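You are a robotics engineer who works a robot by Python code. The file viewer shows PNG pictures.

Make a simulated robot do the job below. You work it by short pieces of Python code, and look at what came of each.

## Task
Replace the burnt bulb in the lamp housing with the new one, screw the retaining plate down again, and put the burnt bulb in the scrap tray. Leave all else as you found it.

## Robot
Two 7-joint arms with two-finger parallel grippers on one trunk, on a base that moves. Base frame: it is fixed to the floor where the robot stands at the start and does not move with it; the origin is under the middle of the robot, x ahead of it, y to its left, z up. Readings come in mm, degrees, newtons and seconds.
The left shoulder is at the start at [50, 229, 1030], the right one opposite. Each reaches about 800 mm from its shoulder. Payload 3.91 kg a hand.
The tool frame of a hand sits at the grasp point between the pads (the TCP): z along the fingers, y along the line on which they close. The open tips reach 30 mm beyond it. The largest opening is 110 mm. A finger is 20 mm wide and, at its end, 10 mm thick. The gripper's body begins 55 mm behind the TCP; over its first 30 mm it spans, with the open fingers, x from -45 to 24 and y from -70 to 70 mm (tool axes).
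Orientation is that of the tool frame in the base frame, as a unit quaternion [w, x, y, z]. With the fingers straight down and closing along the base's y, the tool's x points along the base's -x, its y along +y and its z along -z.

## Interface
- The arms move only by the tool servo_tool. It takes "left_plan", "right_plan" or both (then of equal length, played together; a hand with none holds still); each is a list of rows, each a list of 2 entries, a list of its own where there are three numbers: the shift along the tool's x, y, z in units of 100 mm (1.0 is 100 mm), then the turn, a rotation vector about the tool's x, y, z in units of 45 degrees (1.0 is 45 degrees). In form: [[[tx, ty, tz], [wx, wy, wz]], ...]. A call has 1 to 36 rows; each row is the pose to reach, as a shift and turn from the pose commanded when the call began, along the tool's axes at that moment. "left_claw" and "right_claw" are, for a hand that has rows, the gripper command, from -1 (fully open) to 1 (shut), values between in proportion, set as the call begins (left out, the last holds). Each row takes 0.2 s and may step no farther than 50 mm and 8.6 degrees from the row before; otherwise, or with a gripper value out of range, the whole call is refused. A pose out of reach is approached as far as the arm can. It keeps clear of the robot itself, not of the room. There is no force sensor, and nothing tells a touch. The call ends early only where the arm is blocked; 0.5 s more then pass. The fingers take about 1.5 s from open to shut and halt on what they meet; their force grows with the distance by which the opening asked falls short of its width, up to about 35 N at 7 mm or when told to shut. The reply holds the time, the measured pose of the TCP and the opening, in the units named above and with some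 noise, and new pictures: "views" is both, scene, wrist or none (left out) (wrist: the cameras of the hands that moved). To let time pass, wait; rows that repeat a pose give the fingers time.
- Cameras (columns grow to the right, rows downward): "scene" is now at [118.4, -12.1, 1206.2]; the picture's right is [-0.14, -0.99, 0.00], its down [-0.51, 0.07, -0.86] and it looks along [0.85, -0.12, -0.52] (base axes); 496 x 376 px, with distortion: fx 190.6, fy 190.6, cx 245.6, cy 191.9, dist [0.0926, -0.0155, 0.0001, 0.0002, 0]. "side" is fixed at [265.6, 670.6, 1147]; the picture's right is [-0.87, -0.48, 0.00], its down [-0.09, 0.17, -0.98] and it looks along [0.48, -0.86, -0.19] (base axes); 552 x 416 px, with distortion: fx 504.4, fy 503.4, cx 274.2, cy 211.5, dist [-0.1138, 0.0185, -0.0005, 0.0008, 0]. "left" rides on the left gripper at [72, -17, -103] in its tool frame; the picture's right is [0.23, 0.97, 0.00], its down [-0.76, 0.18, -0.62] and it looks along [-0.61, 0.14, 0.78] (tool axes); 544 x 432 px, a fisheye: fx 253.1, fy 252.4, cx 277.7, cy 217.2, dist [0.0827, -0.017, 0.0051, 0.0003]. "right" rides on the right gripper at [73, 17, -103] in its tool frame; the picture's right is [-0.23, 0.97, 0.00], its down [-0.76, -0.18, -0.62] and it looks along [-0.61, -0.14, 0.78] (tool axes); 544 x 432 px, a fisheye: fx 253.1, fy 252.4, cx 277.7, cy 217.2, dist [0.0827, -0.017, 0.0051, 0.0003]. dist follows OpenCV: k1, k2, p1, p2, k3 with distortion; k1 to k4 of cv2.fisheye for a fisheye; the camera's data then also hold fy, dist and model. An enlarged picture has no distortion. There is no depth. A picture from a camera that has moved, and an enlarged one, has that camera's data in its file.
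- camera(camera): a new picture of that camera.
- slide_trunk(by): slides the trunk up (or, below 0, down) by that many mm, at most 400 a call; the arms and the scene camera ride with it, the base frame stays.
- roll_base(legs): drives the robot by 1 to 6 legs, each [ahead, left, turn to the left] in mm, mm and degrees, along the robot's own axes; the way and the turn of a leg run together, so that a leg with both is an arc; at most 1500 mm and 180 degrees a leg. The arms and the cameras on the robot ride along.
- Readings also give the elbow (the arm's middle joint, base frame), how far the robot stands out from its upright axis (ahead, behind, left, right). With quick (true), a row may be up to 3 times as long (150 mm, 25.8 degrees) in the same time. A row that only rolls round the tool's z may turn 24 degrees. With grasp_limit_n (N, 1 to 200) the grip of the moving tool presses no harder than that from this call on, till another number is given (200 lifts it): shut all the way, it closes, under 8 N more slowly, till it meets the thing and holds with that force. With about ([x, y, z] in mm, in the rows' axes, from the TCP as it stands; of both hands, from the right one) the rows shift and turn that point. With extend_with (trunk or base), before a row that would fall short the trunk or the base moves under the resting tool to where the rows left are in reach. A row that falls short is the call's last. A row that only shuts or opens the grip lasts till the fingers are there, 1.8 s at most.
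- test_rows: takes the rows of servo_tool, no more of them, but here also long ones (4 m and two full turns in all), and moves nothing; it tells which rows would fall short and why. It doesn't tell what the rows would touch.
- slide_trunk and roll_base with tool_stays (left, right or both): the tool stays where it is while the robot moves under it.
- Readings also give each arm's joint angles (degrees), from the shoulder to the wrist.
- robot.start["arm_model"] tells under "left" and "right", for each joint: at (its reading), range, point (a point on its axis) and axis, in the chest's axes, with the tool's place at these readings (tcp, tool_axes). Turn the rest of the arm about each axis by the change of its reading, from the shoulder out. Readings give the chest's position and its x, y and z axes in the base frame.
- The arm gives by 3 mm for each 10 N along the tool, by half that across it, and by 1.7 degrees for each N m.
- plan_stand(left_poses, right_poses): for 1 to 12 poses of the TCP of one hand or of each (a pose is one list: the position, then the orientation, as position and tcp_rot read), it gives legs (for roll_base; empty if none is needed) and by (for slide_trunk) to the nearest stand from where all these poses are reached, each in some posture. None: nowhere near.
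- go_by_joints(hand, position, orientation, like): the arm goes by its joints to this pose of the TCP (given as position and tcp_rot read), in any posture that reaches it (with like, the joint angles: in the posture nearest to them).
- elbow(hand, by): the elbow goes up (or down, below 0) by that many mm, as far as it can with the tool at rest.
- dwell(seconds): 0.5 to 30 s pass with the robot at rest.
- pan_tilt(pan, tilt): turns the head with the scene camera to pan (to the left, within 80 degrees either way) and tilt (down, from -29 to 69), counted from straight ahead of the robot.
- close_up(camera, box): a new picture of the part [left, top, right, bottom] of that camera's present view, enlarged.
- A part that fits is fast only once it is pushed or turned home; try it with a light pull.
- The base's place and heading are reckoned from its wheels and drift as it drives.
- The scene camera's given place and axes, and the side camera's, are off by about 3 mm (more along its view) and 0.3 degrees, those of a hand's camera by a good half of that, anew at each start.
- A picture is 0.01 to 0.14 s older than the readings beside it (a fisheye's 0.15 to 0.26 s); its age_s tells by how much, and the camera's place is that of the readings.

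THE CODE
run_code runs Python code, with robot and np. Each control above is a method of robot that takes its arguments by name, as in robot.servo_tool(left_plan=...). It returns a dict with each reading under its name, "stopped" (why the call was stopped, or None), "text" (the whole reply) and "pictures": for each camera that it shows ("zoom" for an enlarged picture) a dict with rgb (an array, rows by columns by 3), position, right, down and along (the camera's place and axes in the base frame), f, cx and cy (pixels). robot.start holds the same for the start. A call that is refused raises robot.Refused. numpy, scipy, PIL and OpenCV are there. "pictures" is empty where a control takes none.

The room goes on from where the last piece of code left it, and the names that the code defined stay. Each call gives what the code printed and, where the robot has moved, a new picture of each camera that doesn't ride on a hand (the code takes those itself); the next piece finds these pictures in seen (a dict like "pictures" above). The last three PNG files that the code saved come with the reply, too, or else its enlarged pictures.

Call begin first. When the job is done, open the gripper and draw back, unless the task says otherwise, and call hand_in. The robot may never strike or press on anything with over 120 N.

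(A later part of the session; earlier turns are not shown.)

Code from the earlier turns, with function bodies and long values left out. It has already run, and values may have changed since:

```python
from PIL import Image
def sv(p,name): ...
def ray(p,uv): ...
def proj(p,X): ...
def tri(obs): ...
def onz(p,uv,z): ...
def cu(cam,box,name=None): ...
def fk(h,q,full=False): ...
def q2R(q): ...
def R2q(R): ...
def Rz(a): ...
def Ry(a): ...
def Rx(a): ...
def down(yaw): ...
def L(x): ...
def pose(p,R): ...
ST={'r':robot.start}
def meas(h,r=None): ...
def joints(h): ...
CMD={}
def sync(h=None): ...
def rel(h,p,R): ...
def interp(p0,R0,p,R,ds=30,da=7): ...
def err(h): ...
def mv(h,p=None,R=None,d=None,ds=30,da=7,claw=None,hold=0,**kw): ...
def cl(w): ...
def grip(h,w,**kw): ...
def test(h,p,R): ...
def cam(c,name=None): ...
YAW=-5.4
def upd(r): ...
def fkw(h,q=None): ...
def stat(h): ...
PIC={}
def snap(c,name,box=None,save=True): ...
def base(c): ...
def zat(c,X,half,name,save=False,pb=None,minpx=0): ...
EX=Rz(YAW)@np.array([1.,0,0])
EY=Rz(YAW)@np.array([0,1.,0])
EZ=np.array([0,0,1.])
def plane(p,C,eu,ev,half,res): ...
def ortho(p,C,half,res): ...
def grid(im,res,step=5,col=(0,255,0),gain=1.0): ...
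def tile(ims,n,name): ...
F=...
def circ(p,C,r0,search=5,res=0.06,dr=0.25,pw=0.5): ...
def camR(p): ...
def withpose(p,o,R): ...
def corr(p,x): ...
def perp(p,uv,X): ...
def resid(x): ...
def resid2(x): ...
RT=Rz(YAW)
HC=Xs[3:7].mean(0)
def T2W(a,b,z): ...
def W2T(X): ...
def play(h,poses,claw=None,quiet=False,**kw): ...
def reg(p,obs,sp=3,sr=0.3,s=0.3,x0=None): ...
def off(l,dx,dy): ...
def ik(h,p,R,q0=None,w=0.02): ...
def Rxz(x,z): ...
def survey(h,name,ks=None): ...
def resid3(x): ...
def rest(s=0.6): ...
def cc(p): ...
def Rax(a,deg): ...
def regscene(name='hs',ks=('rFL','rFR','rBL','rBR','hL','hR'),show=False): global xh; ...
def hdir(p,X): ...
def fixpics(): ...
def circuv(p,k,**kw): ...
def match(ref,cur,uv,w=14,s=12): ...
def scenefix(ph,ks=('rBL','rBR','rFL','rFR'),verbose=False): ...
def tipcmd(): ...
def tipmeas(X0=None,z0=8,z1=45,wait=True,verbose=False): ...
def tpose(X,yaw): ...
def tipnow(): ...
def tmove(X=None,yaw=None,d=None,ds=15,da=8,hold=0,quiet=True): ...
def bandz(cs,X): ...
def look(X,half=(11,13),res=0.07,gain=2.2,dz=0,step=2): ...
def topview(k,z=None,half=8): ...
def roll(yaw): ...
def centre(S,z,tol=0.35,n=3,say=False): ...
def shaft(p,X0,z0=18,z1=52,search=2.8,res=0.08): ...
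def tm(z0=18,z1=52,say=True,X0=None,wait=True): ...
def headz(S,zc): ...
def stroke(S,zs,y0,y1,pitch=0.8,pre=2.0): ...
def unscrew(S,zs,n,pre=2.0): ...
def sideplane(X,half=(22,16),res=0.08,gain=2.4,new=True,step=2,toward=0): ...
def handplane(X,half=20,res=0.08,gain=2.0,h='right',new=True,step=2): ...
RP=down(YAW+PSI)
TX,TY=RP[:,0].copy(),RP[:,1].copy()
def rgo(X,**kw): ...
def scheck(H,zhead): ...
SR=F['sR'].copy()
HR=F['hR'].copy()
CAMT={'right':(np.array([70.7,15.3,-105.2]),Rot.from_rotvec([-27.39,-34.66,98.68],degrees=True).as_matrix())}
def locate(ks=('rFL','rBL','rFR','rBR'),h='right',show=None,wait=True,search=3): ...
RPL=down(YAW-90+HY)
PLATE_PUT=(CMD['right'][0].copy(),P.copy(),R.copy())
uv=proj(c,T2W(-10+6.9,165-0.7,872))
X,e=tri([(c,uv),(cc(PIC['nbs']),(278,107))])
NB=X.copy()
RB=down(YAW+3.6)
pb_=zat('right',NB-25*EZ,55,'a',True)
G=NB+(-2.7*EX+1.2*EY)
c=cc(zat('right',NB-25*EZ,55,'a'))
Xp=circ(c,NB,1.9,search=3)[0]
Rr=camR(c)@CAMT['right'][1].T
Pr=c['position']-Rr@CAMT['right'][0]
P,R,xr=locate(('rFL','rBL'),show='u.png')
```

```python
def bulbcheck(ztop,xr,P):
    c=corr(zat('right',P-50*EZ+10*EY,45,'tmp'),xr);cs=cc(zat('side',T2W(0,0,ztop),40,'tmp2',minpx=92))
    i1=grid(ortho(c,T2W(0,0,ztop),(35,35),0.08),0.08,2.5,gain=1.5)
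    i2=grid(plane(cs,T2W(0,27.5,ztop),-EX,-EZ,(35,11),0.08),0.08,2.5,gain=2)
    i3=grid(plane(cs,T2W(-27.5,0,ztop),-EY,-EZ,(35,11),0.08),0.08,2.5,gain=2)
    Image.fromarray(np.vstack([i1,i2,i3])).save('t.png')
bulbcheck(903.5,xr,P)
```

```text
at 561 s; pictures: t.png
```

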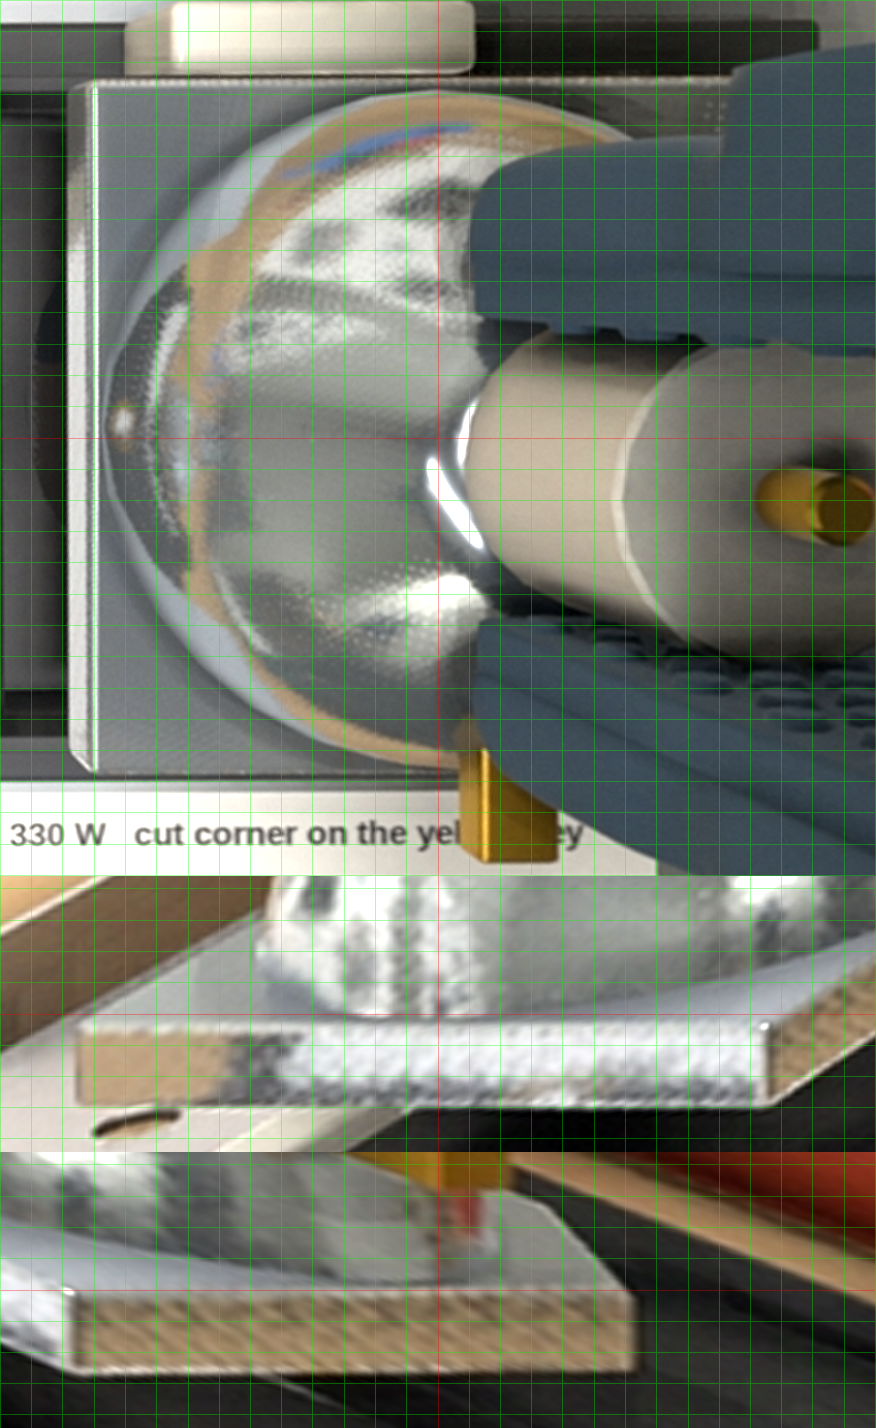

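```python
mv('right',T2W(-0.4,-1,942),ds=3)
P,R,xr=locate(('rFL','rBL'))
bulbcheck(902.7-(956.26-P[2]),xr,P)
```

```text
right cmd [624.11  16.69 942.  ] err [ 0.19 -1.29  1.8 ] [-0.25 -0.07  0.13] fk-cmd [1.4  0.36 1.61] open 18.6 q [  97.5   13.5 -107.2  100.5  -85.5   73.8   -4.9] t 562.3
locate ['rFL', 'rBL'] [0.09 0.11] TCP [  0.27  -0.96 944.43] minus cmd [0.67 0.04 2.43] rot [-0.14 -0.06  0.02]
at 563 s; pictures: scene, side, t.png
```

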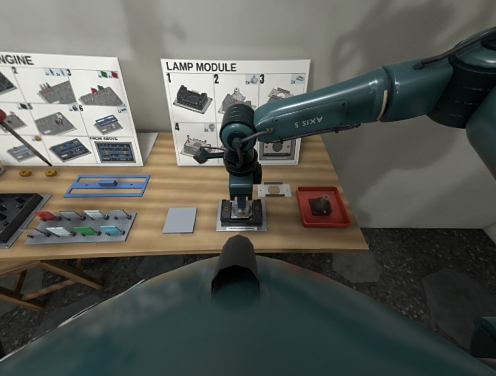

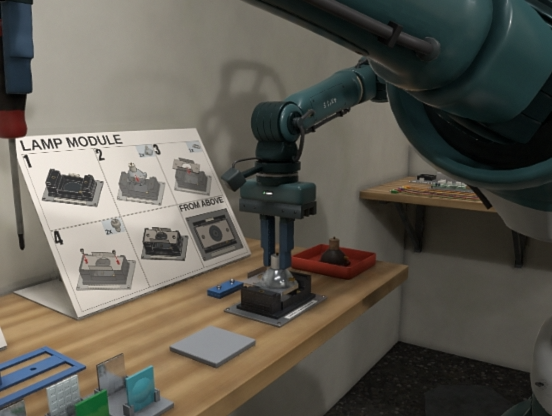

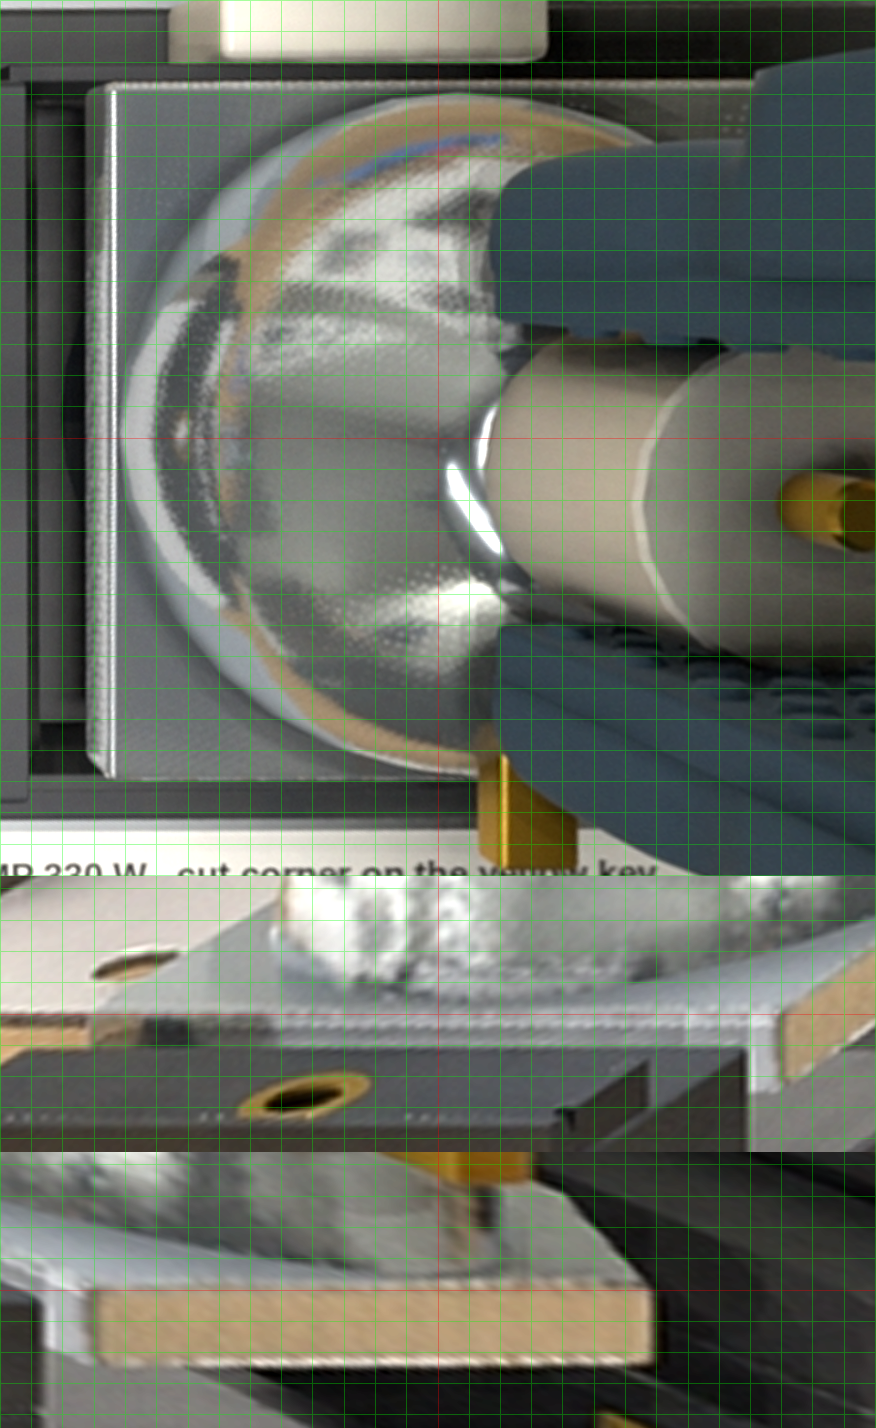

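```python
ims=[]
for z in (937,932,927,924.5,922.5):
    mv('right',T2W(-0.9,-0.2,z),ds=1.5);rest();ims.append(sideplane(T2W(0,0,921.2+z-923.5),half=(12,12),res=0.09))
    if err('right')[0][2]>4.2: break
tile(ims,5,'t.png')
P,R,xr=locate(('rFL','rBL'))
zat('side',T2W(0,0,890),50,'b',True,minpx=92)
```

```text
right cmd [623.69  17.53 937.  ] err [1.71 1.57 0.4 ] [-0.25 -0.07  0.13] fk-cmd [1.3  1.89 1.27] open 18.6 q [  96.9   13.  -107.5  100.2  -86.1   73.4   -4.6] t 563.8
right cmd [623.69  17.53 932.  ] err [ 0.91 -0.03  1.7 ] [-0.32  0.01  0.13] fk-cmd [1.98 1.18 1.2 ] open 18.6 q [  96.4   12.9 -107.9   99.9  -86.6   73.1   -4.6] t 565.5
right cmd [623.69  17.53 927.  ] err [ 1.11 -0.43  1.9 ] [-0.25 -0.07  0.13] fk-cmd [1.56 1.46 2.18] open 18.6 q [  96.    12.8 -108.2   99.8  -87.    72.7   -4.6] t 567.2
right cmd [623.69  17.53 924.5 ] err [ 1.61 -0.83  2.1 ] [-0.25 -0.07  0.13] fk-cmd [1.74 1.33 1.83] open 18.6 q [  95.7   12.8 -108.4   99.7  -87.3   72.4   -4.6] t 568.5
right cmd [623.69  17.53 922.5 ] err [0.81 0.37 2.  ] [-0.25 -0.07  0.13] fk-cmd [1.69 1.41 1.69] open 18.6 q [  95.4   12.7 -108.5   99.5  -87.5   72.3   -4.7] t 569.8
locate ['rFL', 'rBL'] [0.09 0.1 ] TCP [  0.02   0.71 925.22] minus cmd [0.92 0.91 2.72] rot [-0.1  -0.03  0.07]
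at 571 s; pictures: scene, side, t.png, b.png
```

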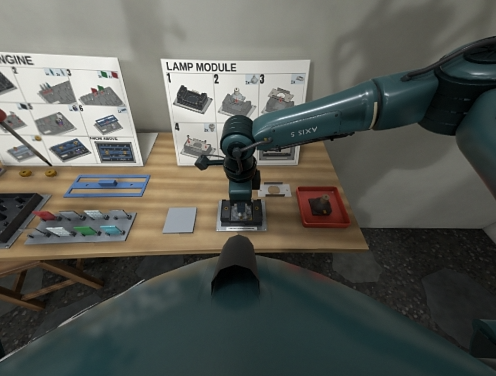

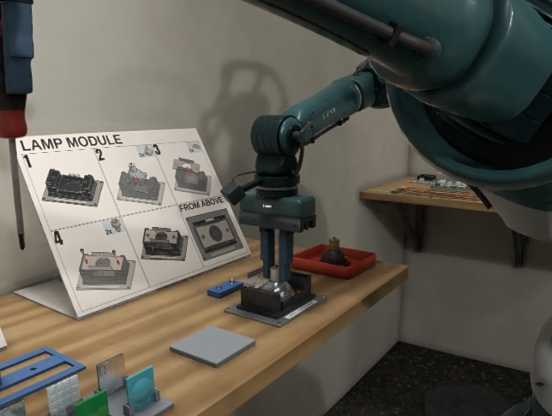

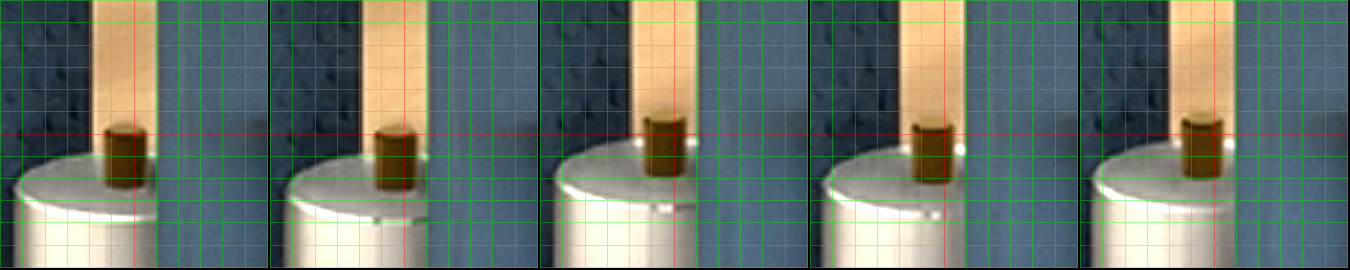

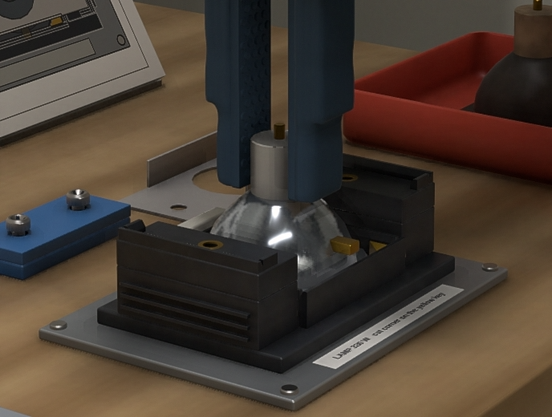

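```python
mv('right',T2W(-0.9,-0.4,920.5),ds=1);rest();i0=sideplane(T2W(0,0,921.2),half=(12,12),res=0.09)
mv('right',T2W(-0.9,-0.4,922.5),ds=1,quiet=True)
grip('right',36);rest();i1=sideplane(T2W(0,0,921.2),half=(12,12),res=0.09)
mv('right',d=[0,0,45],ds=8,quiet=True)
mv('right',T2W(-14,-60,985),claw=cl(62))
P,R,xr=locate(('rFL','rFR','rBR','rBL'))
zat('right',T2W(0,0,880),70,'ob3')
tile([grid(ortho(corr(PIC['ob3'],xr),T2W(0,0,872),(60,45),0.11),0.11,5,gain=1.6)],1,'t.png')
cs=cc(zat('side',T2W(0,0,885),50,'ob4',minpx=92));v,u=hdir(cs,HC)
tile([grid(plane(cs,T2W(0,0,900),u,-EZ,(35,28),0.08),0.08,2,gain=2.5),np.vstack([i0,i1])],2,'u.png')
```

```text
right cmd [623.67  17.33 920.5 ] err [0.73 0.07 3.9 ] [-0.   -0.    0.04] fk-cmd [ 0.6  -0.32  3.73] open 18.6 q [  95.4   12.9 -108.5   99.8  -87.6   72.1   -4.6] t 571.6
right cmd [623.67  17.33 922.5 ] err [ 1.73 -0.43  1.  ] [-0.   -0.    0.04] fk-cmd [ 1.34 -1.01  0.32] open 35.2 q [  95.3   12.9 -108.6   99.7  -87.7   72.1   -4.6] t 573.8
right cmd [605.02 -40.77 985.  ] err [0.58 0.87 0.7 ] [-0.01 -0.16  0.04] fk-cmd [ 2.34 -0.43  1.39] open 62.4 q [ 102.7   25.5 -105.5  111.6  -83.    76.7   -6.4] t 577.1
locate ['rFR', 'rBR'] [0.09 0.1 ] TCP [-12.78 -59.99 985.46] minus cmd [1.22 0.01 0.46] rot [ 0.1  -0.26 -0.11]
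at 578 s; pictures: scene, side, t.png, u.png
```

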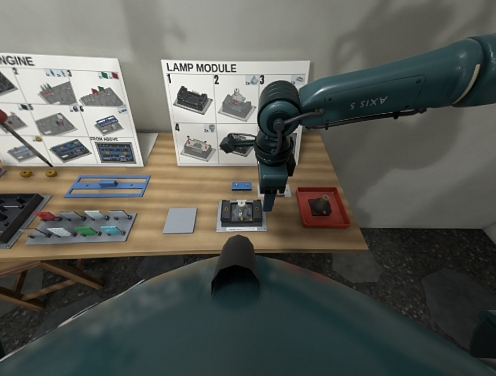

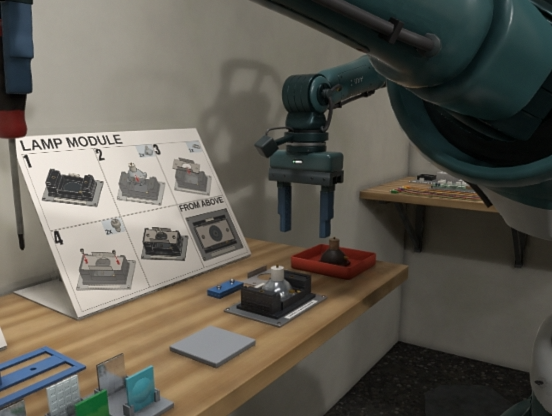

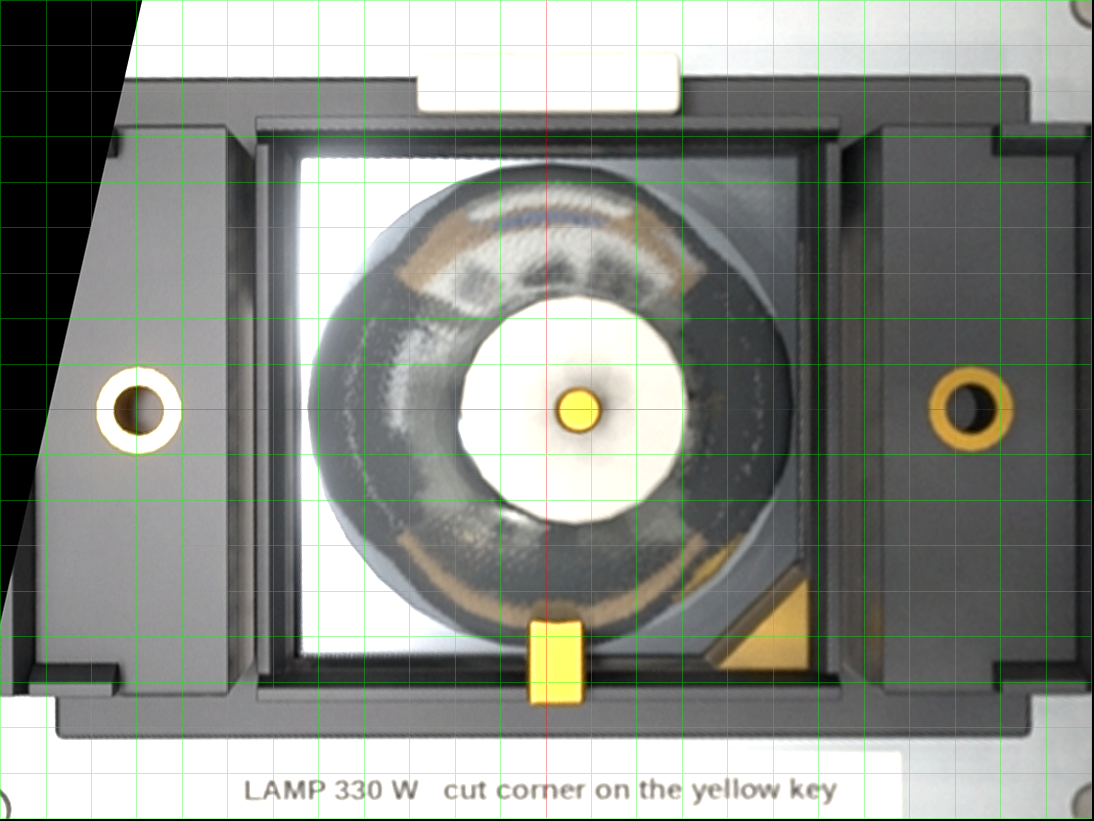

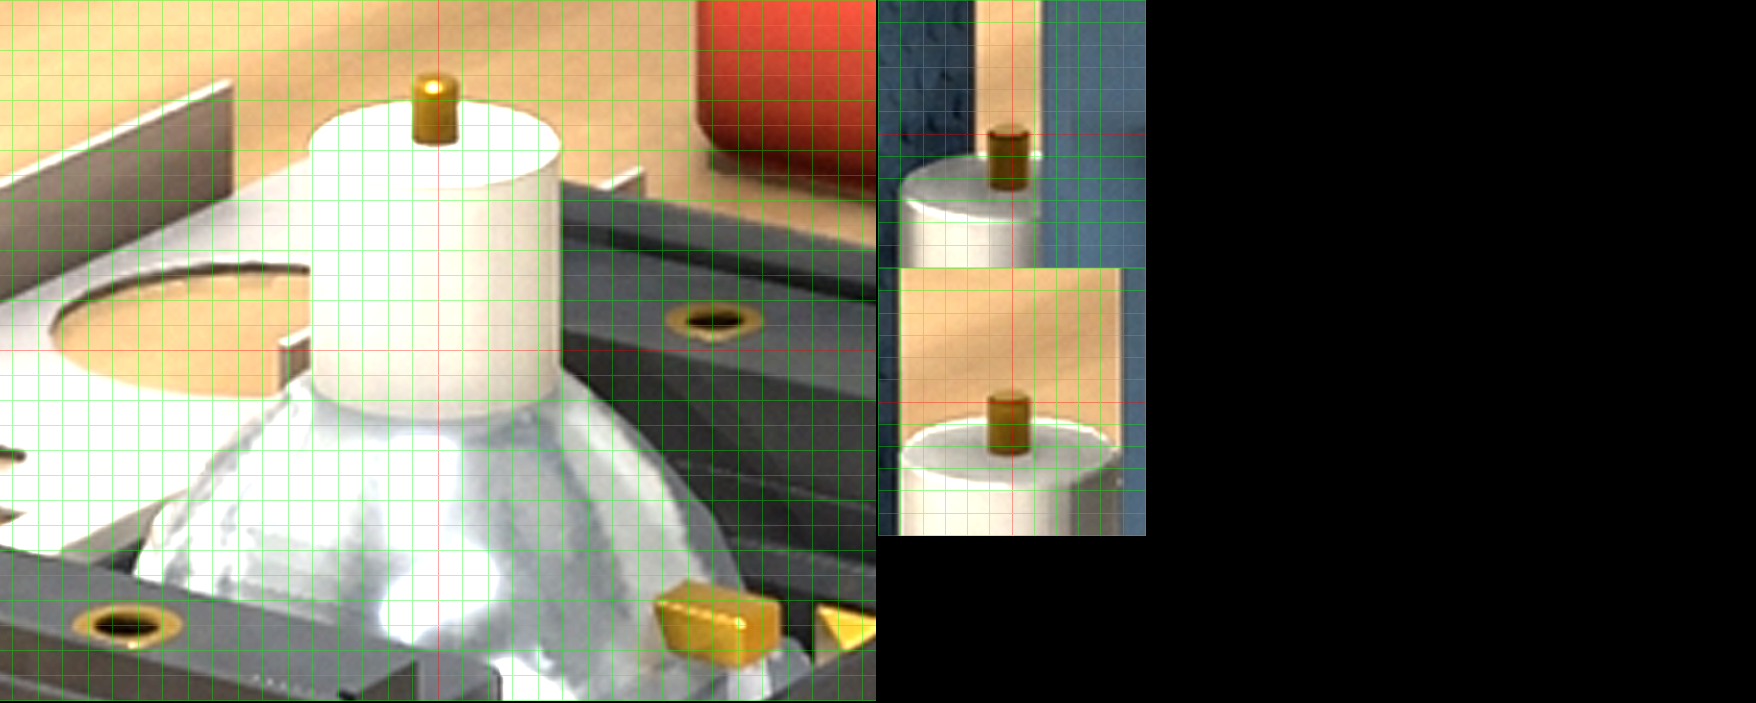

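```python
Pp=PLATE_PUT[0]
mv('right',[Pp[0],Pp[1],960],quiet=True);mv('right',[Pp[0],Pp[1],900],ds=12,quiet=True);mv('right',[Pp[0],Pp[1],882.5],ds=4)
P,R,xr=locate(('rBR',));print(W2T(PLATE_PUT[1]))
play('right',[CMD['right']],1.0,grasp_limit_n=14);rest(0.5);stat('right')
mv('right',d=[0,0,10],ds=3,quiet=True);mv('right',[Pp[0],Pp[1],968],ds=15,quiet=True)
mv('right',T2W(-0.7,-0.6,968),ds=20,quiet=True)
mv('right',T2W(-0.7,-0.6,927),ds=6)
def platecheck(dz=0):
    P,R,xr=locate(('rFL','rBL'))
    pb=base('right');z=892.3+P[2]-919.6+dz
    cs=cc(zat('side',T2W(0,0,z),50,'ps',minpx=92))
    out=[];ims=[]
    for k in ('sL','sR'):
        X0=np.array([*F[k][:2],z]);c=corr(zat('right',X0,12,'tmp',pb=pb,minpx=70),xr)
        X,r_,im=circ(c,X0,3.35,search=3,dr=0.15,res=0.06);ims.append(im);out.append(X)
        print(k,'hole minus target',(X-X0)@RT,round(r_,2))
    print('spacing',np.linalg.norm(out[0]-out[1]),'z assumed',z)
    v,u=hdir(cs,F['sL'])
    i1=grid(plane(cs,np.array([*F['sL'][:2],z]),u,-EZ,(14,12),0.07),0.07,2,gain=2.5)
    i2=grid(plane(cs,T2W(0,52,z),-EX,-EZ,(32,12),0.07),0.07,2,gain=2.5)
    tile([i1,np.vstack(ims),i2],3,'t.png')
    return P,R,xr,out
P,R,xr,out=platecheck()
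```

```text
right cmd [704.42 -94.36 882.5 ] err [-0.12 -0.64  0.8 ] [-0.01 -0.16  0.13] fk-cmd [1.26 0.64 1.65] open 62.4 q [  91.3   24.6 -111.4   87.7  -88.1   69.1  -27.6] t 581.8
locate ['rBR'] [0.02] TCP [  89.59 -103.52  884.06] minus cmd [-0.41  0.48  1.56] rot [ 0.11 -0.09  0.02]
[  89.67 -102.07  884.  ]
right cmd [704.42 -94.36 882.5 ] err [-0.02 -0.64  0.9 ] [-0.01 -0.16  0.13] fk-cmd [1.03 0.81 1.7 ] open 49.5 q [  91.3   24.6 -111.4   87.7  -88.    69.1  -27.6] t 583.5
right cmd [704.42 -94.36 882.5 ] err [-0.02 -0.64  0.9 ] [-0.01 -0.16  0.13] fk-cmd [1.   0.81 1.7 ] open 49.3 q [  91.3   24.6 -111.4   87.7  -88.    69.1  -27.6] t 584.0
right cmd [623.85  17.11 927.  ] err [1.15 0.69 0.4 ] [-0.01 -0.16  0.04] fk-cmd [2.28 1.43 1.44] open 49.3 q [  96.2   13.1 -108.2  100.   -87.    72.4   -4.6] t 590.3
locate ['rFL', 'rBL'] [0.06 0.07] TCP [ -0.21   0.56 929.03] minus cmd [0.49 1.16 2.03] rot [ 0.05 -0.22  0.06]
sL hole minus target [0.47 2.11 0.  ] 3.25
sR hole minus target [0.36 2.94 0.  ] 2.9
spacing 82.87731576011151 z assumed 901.7277359703597
at 591 s; pictures: scene, side
```

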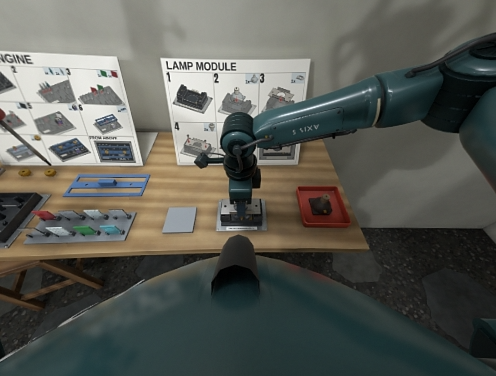

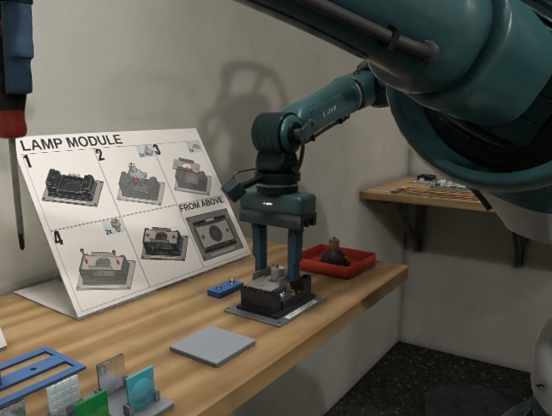

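View /workdir/runs/start0/t.png

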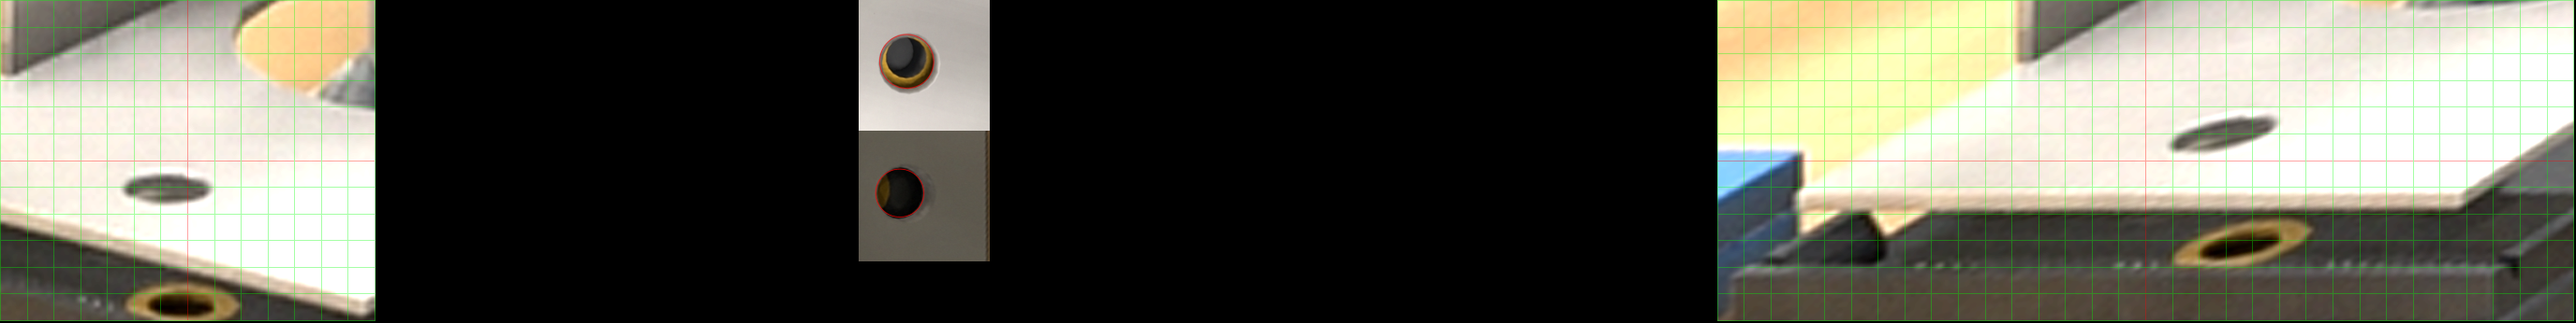

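```python
def platecheck(dz=-1.8):
    P,R,xr=locate(('rFL','rBL'))
    pb=base('right');z=892.3+P[2]-919.6+dz
    cs=cc(zat('side',T2W(0,0,z),50,'ps',minpx=92))
    X0=np.array([*F['sL'][:2],z]);c=corr(zat('right',X0,25,'tmp',pb=pb,minpx=70),xr)
    X,r_,im=circ(c,X0,3.25,search=3,dr=0.1,res=0.06)
    print('hole minus target',(X-X0)@RT,round(r_,2),'z assumed',z)
    v,u=hdir(cs,F['sL'])
    i1=grid(plane(cs,X0,u,-EZ,(14,12),0.06),0.06,2,gain=2.0)
    i2=grid(ortho(c,X0,(14,12),0.06),0.06,2,gain=1.5)
    tile([i1,i2],2,'t.png')
    return P,R,xr
mv('right',T2W(-1.1,-2.2,930),ds=3,quiet=True);mv('right',T2W(-1.1,-2.2,923.5),ds=2)
P,R,xr=platecheck()
```

```text
right cmd [623.3   15.56 923.5 ] err [0.4  0.24 0.8 ] [-0.01 -0.16  0.04] fk-cmd [0.81 1.68 0.87] open 49.3 q [  95.8   13.3 -108.5  100.4  -87.5   72.1   -4.4] t 592.8
locate ['rFL', 'rBL'] [0.04 0.06] TCP [ -0.86  -1.39 925.83] minus cmd [0.24 0.81 2.33] rot [ 0.09 -0.17  0.05]
hole minus target [-0.58 -0.28  0.  ] 3.1 z assumed 896.7253655948008
at 593 s; pictures: scene, side, t.png
```

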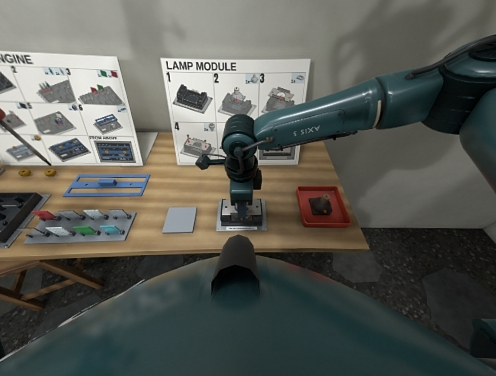

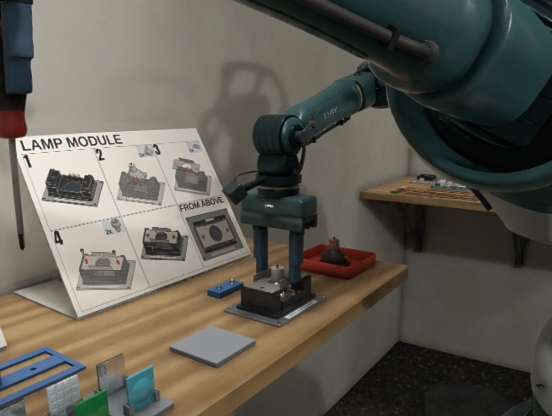

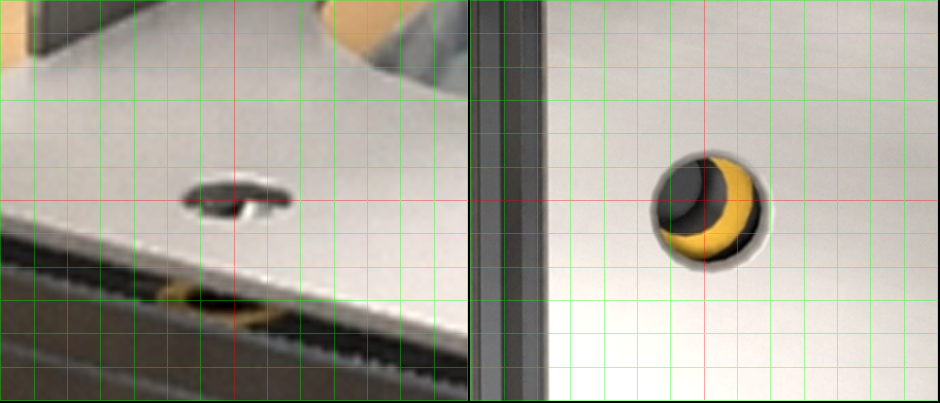

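```python
mv('right',T2W(-0.6,-1.8,920.5),ds=1.5,quiet=True);mv('right',T2W(-0.6,-1.8,916.8),ds=1.5)
P,R,xr=locate(('rFL','rBL'))
grip('right',62);rest()
mv('right',d=[0,0,45],ds=8,quiet=True)
mv('right',T2W(-14,-60,985))
P,R,xr=locate(('rFL','rFR','rBR','rBL'))
zat('right',T2W(0,0,892),75,'pl3')
tile([grid(ortho(corr(PIC['pl3'],xr),T2W(0,0,891.5),(62,36),0.11),0.11,5,gain=1.3)],1,'t.png')
zat('side',T2W(0,0,885),50,'pl4',True,minpx=92)
```

```text
right cmd [623.84  15.91 916.8 ] err [-0.24  1.39  3.4 ] [-0.01 -0.16 -0.04] fk-cmd [-0.08 -0.46  2.98] open 49.3 q [  95.3   13.2 -108.8   99.8  -87.8   71.8   -4.6] t 595.0
locate ['rFL', 'rBL'] [0.07 0.07] TCP [  0.21  -1.37 921.11] minus cmd [0.81 0.43 4.31] rot [ 0.12  0.02 -0.01]
right cmd [623.84  15.91 916.8 ] err [ 2.46 -1.81  2.4 ] [-0.01 -0.16 -0.04] fk-cmd [ 0.84 -1.74  0.38] open 62.5 q [  95.1   13.3 -109.    99.7  -88.    71.6   -4.7] t 596.2
right cmd [605.02 -40.77 985.  ] err [2.18 0.67 1.6 ] [ 0.15 -0.17 -0.04] fk-cmd [2.86 0.56 2.33] open 62.5 q [ 102.2   25.5 -105.2  111.4  -83.3   76.7   -6.4] t 599.4
locate ['rFR', 'rBR'] [0.11 0.1 ] TCP [-11.92 -58.84 986.66] minus cmd [2.08 1.16 1.66] rot [ 0.12 -0.12 -0.2 ]
at 600 s; pictures: scene, side, t.png, pl4.png
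```

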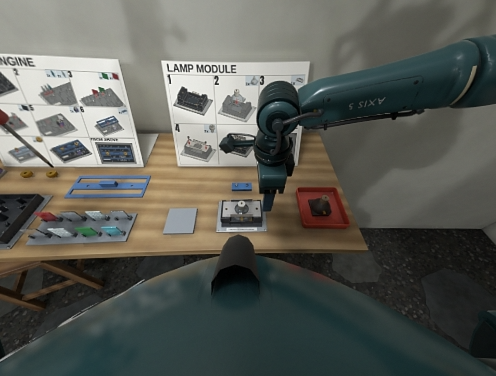

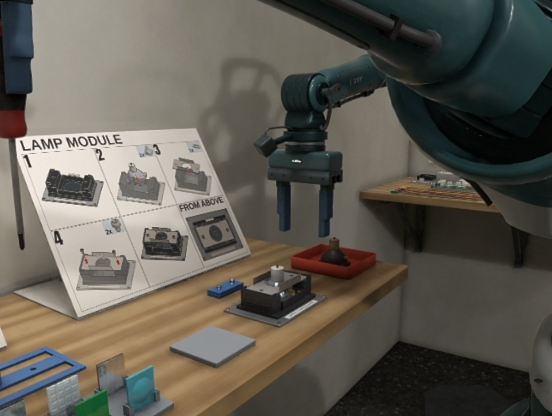

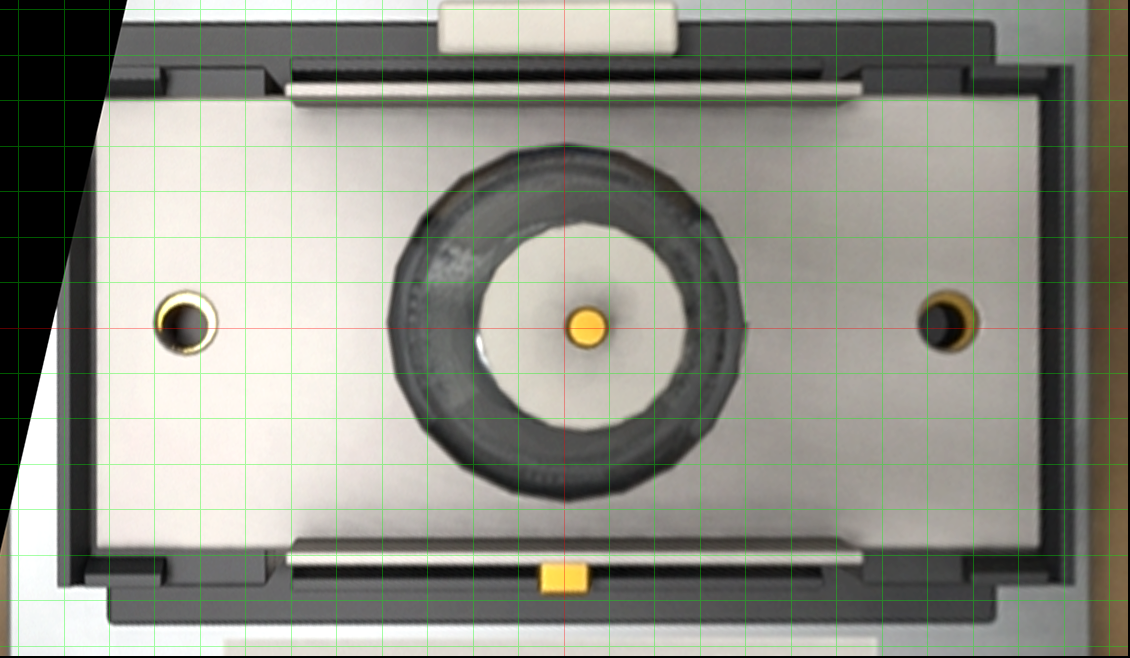

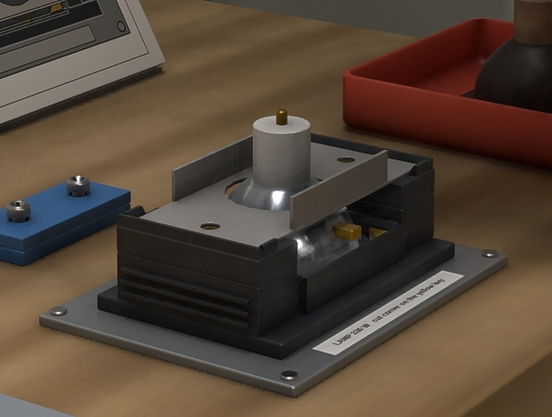

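```python
ims=[]
for n in ('pl2','pl4'):
    cs=cc(PIC[n])
    for k in ('sL','sR'):
        v,u=hdir(cs,F[k]);ims.append(grid(plane(cs,np.array([*F[k][:2],892]),u,-EZ,(22,10),0.08),0.08,2,gain=2.2))
tile(ims,2,'u.png')
ROF=-1.0*TY-1.4*TX
mv('right',T2W(60,0,975),RP,claw=cl(17),quiet=True)
rgo([*HR[:2],935],ds=20,quiet=True);rgo([*HR[:2],885],ds=15,quiet=True);rgo([*HR[:2],875.5],ds=4);rest()
def pickcheck(H,zhead,ztip):
    i2=sideplane([*H[:2],zhead+1],half=(16,12),res=0.07);i3=handplane(np.array([*H[:2],zhead]),half=(16,12),res=0.07)
    i4=handplane(np.array([*H[:2],ztip]),half=(16,12),res=0.07,new=False)
    tile([i2,i3,i4],3,'t.png')
pickcheck(HR,871.9,876)
```

```text
right cmd [727.15 -10.29 899.3 ] err [ 1.95 -1.61  0.6 ] [ 0.1  -0.06  0.02] fk-cmd [ 2.7  -1.65  1.96] open 17.4 q [  88.4   10.5 -105.9   74.4  -87.2   73.9  -60.4] t 605.3
at 606 s; pictures: scene, side, u.png, t.png
```

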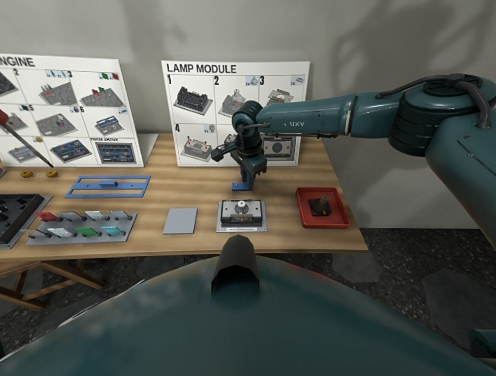

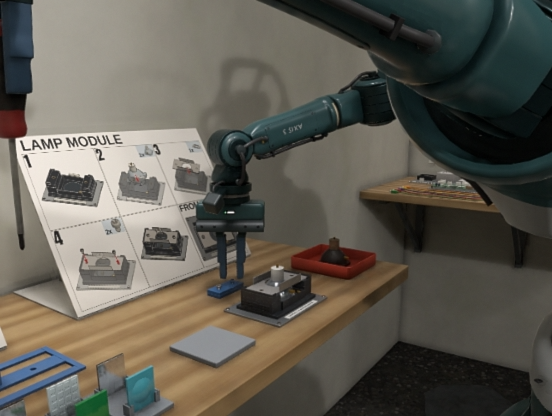

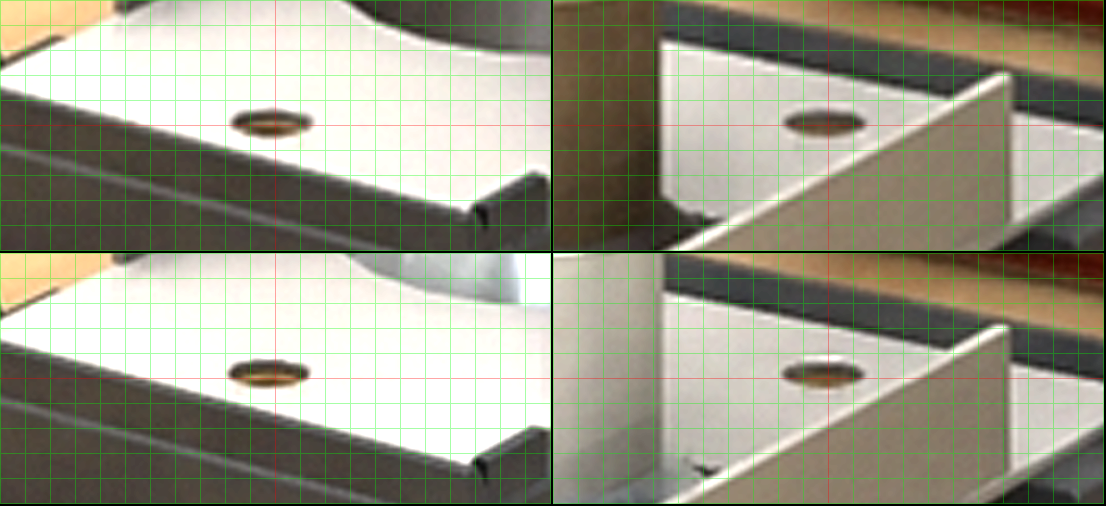

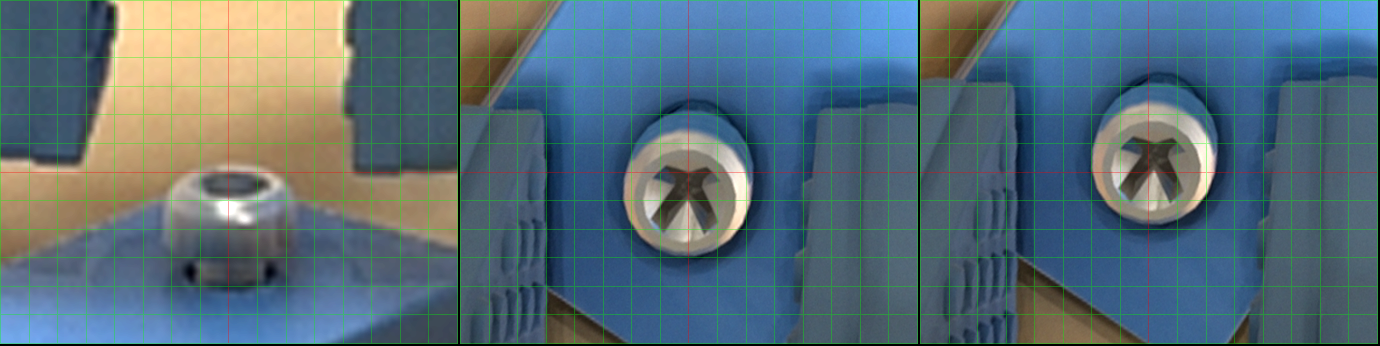

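```python
ROF=ROF+1.0*TX-0.2*TY
rgo([*HR[:2],866.6],ds=3)
play('right',[CMD['right']],1.0,grasp_limit_n=7);rest(0.8);stat('right')
assert 6<ST['r']['right_opening']<10
mv('right',d=[0,0,6],ds=1.5,quiet=True);mv('right',d=[0,0,8],ds=4,quiet=True);rest()
i1=sideplane([*HR[:2],878],half=(14,14),res=0.07);tile([i1],1,'u.png')
rgo([*HR[:2],935],ds=15,quiet=True)
ROF=-1.6*TY-0.8*TX
rgo([*SR[:2],935],ds=25,quiet=True);rgo([*SR[:2],912],ds=10,quiet=True);rgo([*SR[:2],904],ds=3);rest()
scheck(np.array([*SR[:2],892.0]),909)
```

```text
right cmd [726.49  -9.51 890.4 ] err [ 0.71 -0.69  0.9 ] [ 0.1  -0.06  0.17] fk-cmd [1.83 0.19 1.92] open 17.4 q [  87.5   10.  -106.3   74.   -87.8   73.1  -60.3] t 606.9
right cmd [726.49  -9.51 890.4 ] err [ 1.01 -1.59  0.2 ] [ 0.1  -0.06  0.17] fk-cmd [ 1.21 -0.54  1.34] open 8.4 q [  87.5   10.1 -106.4   74.2  -87.9   73.1  -60.1] t 607.9
right cmd [726.49  -9.51 890.4 ] err [ 1.11 -1.69  0.2 ] [0.   0.   0.08] fk-cmd [ 0.94 -0.34  1.33] open 8.4 q [  87.5   10.1 -106.4   74.2  -87.8   73.1  -60.1] t 608.7
right cmd [619.82 -25.55 927.8 ] err [ 2.18 -1.05  1.7 ] [ 0.2  -0.12  0.02] fk-cmd [ 1.37 -0.94  2.7 ] open 8.4 q [  95.9   21.4 -107.7  105.7  -88.9   73.6  -40.9] t 615.8
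at 616 s; pictures: scene, side, u.png, t.png
```

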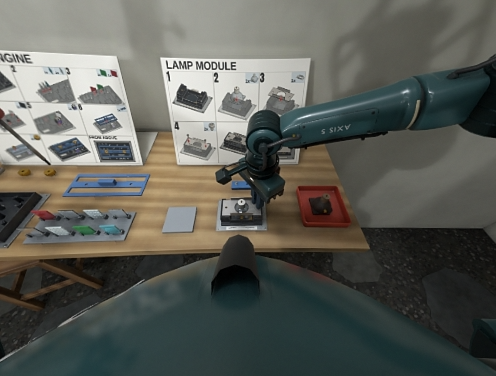

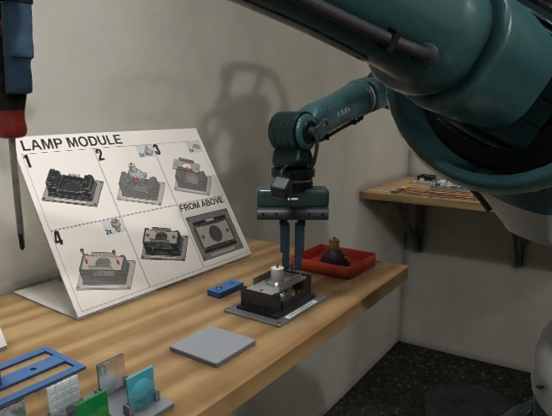

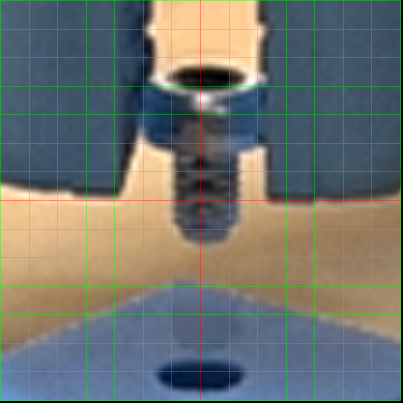

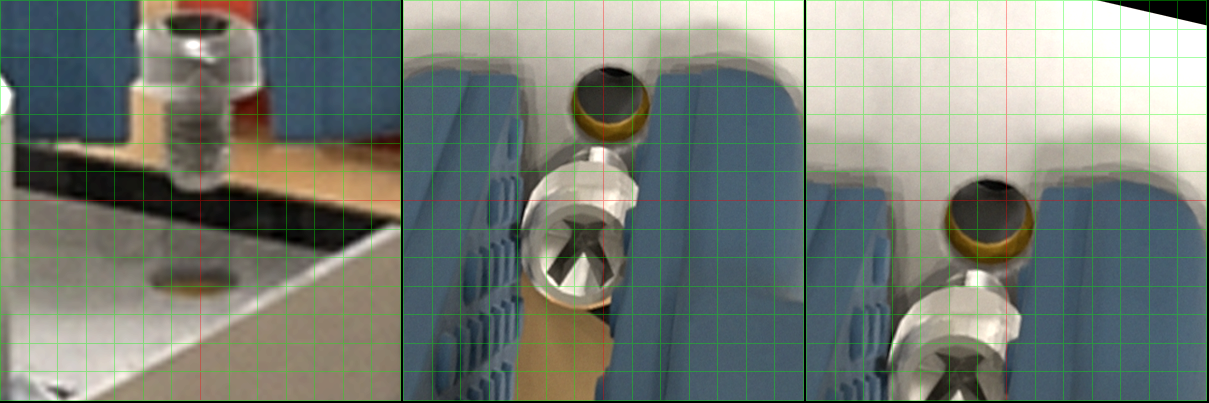

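```python
ROF=ROF+2.0*TX+0.2*TY
rgo([*SR[:2],909],ds=5,quiet=True);rgo([*SR[:2],901.5],ds=3);rest()
scheck(np.array([*SR[:2],892.0]),907)
```

```text
right cmd [619.03 -23.7  925.3 ] err [ 0.67 -0.3   0.4 ] [ 0.04 -0.16  0.17] fk-cmd [-0.79 -0.43  0.91] open 8.4 q [  96.8   20.7 -108.8  105.9  -88.3   72.5  -40.4] t 618.1
at 619 s; pictures: scene, side, t.png
```

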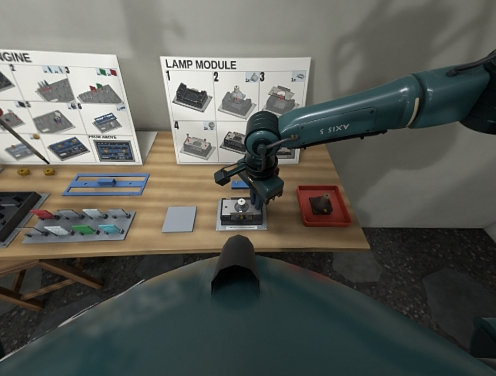

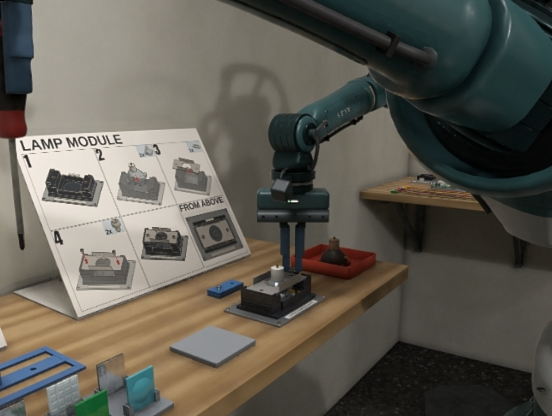

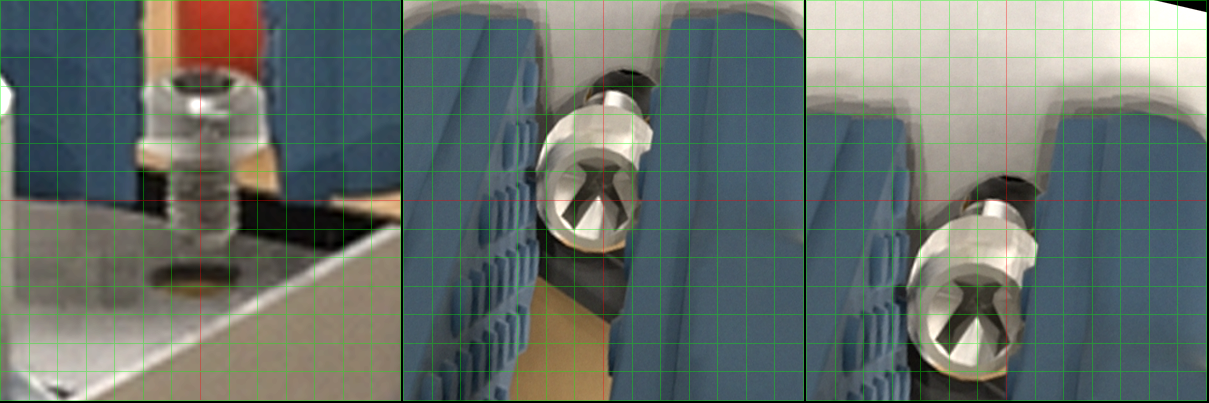

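```python
ROF=ROF-0.6*TX+0.35*TY
rgo([*SR[:2],898],ds=1.5);rest();i0=sideplane([*SR[:2],898],half=(14,12),res=0.07)
rgo([*SR[:2],895.2],ds=1);rest();i1=sideplane([*SR[:2],898],half=(14,12),res=0.07)
i2=handplane(np.array([*SR[:2],900.4]),half=(14,12),res=0.07)
tile([i0,i1,i2],3,'t.png')
```

```text
right cmd [619.62 -24.06 921.8 ] err [ 0.28 -0.34  1.5 ] [ 0.14 -0.22  0.17] fk-cmd [-0.21 -0.04  0.97] open 8.4 q [  96.4   20.6 -109.   105.5  -88.6   72.2  -40.5] t 619.6
right cmd [619.62 -24.06 919.  ] err [0.88 1.56 1.2 ] [0.   0.   0.08] fk-cmd [-0.16 -0.43  1.58] open 8.5 q [  96.2   20.5 -109.2  105.4  -88.9   72.1  -40.5] t 620.9
at 622 s; pictures: scene, side, t.png
```

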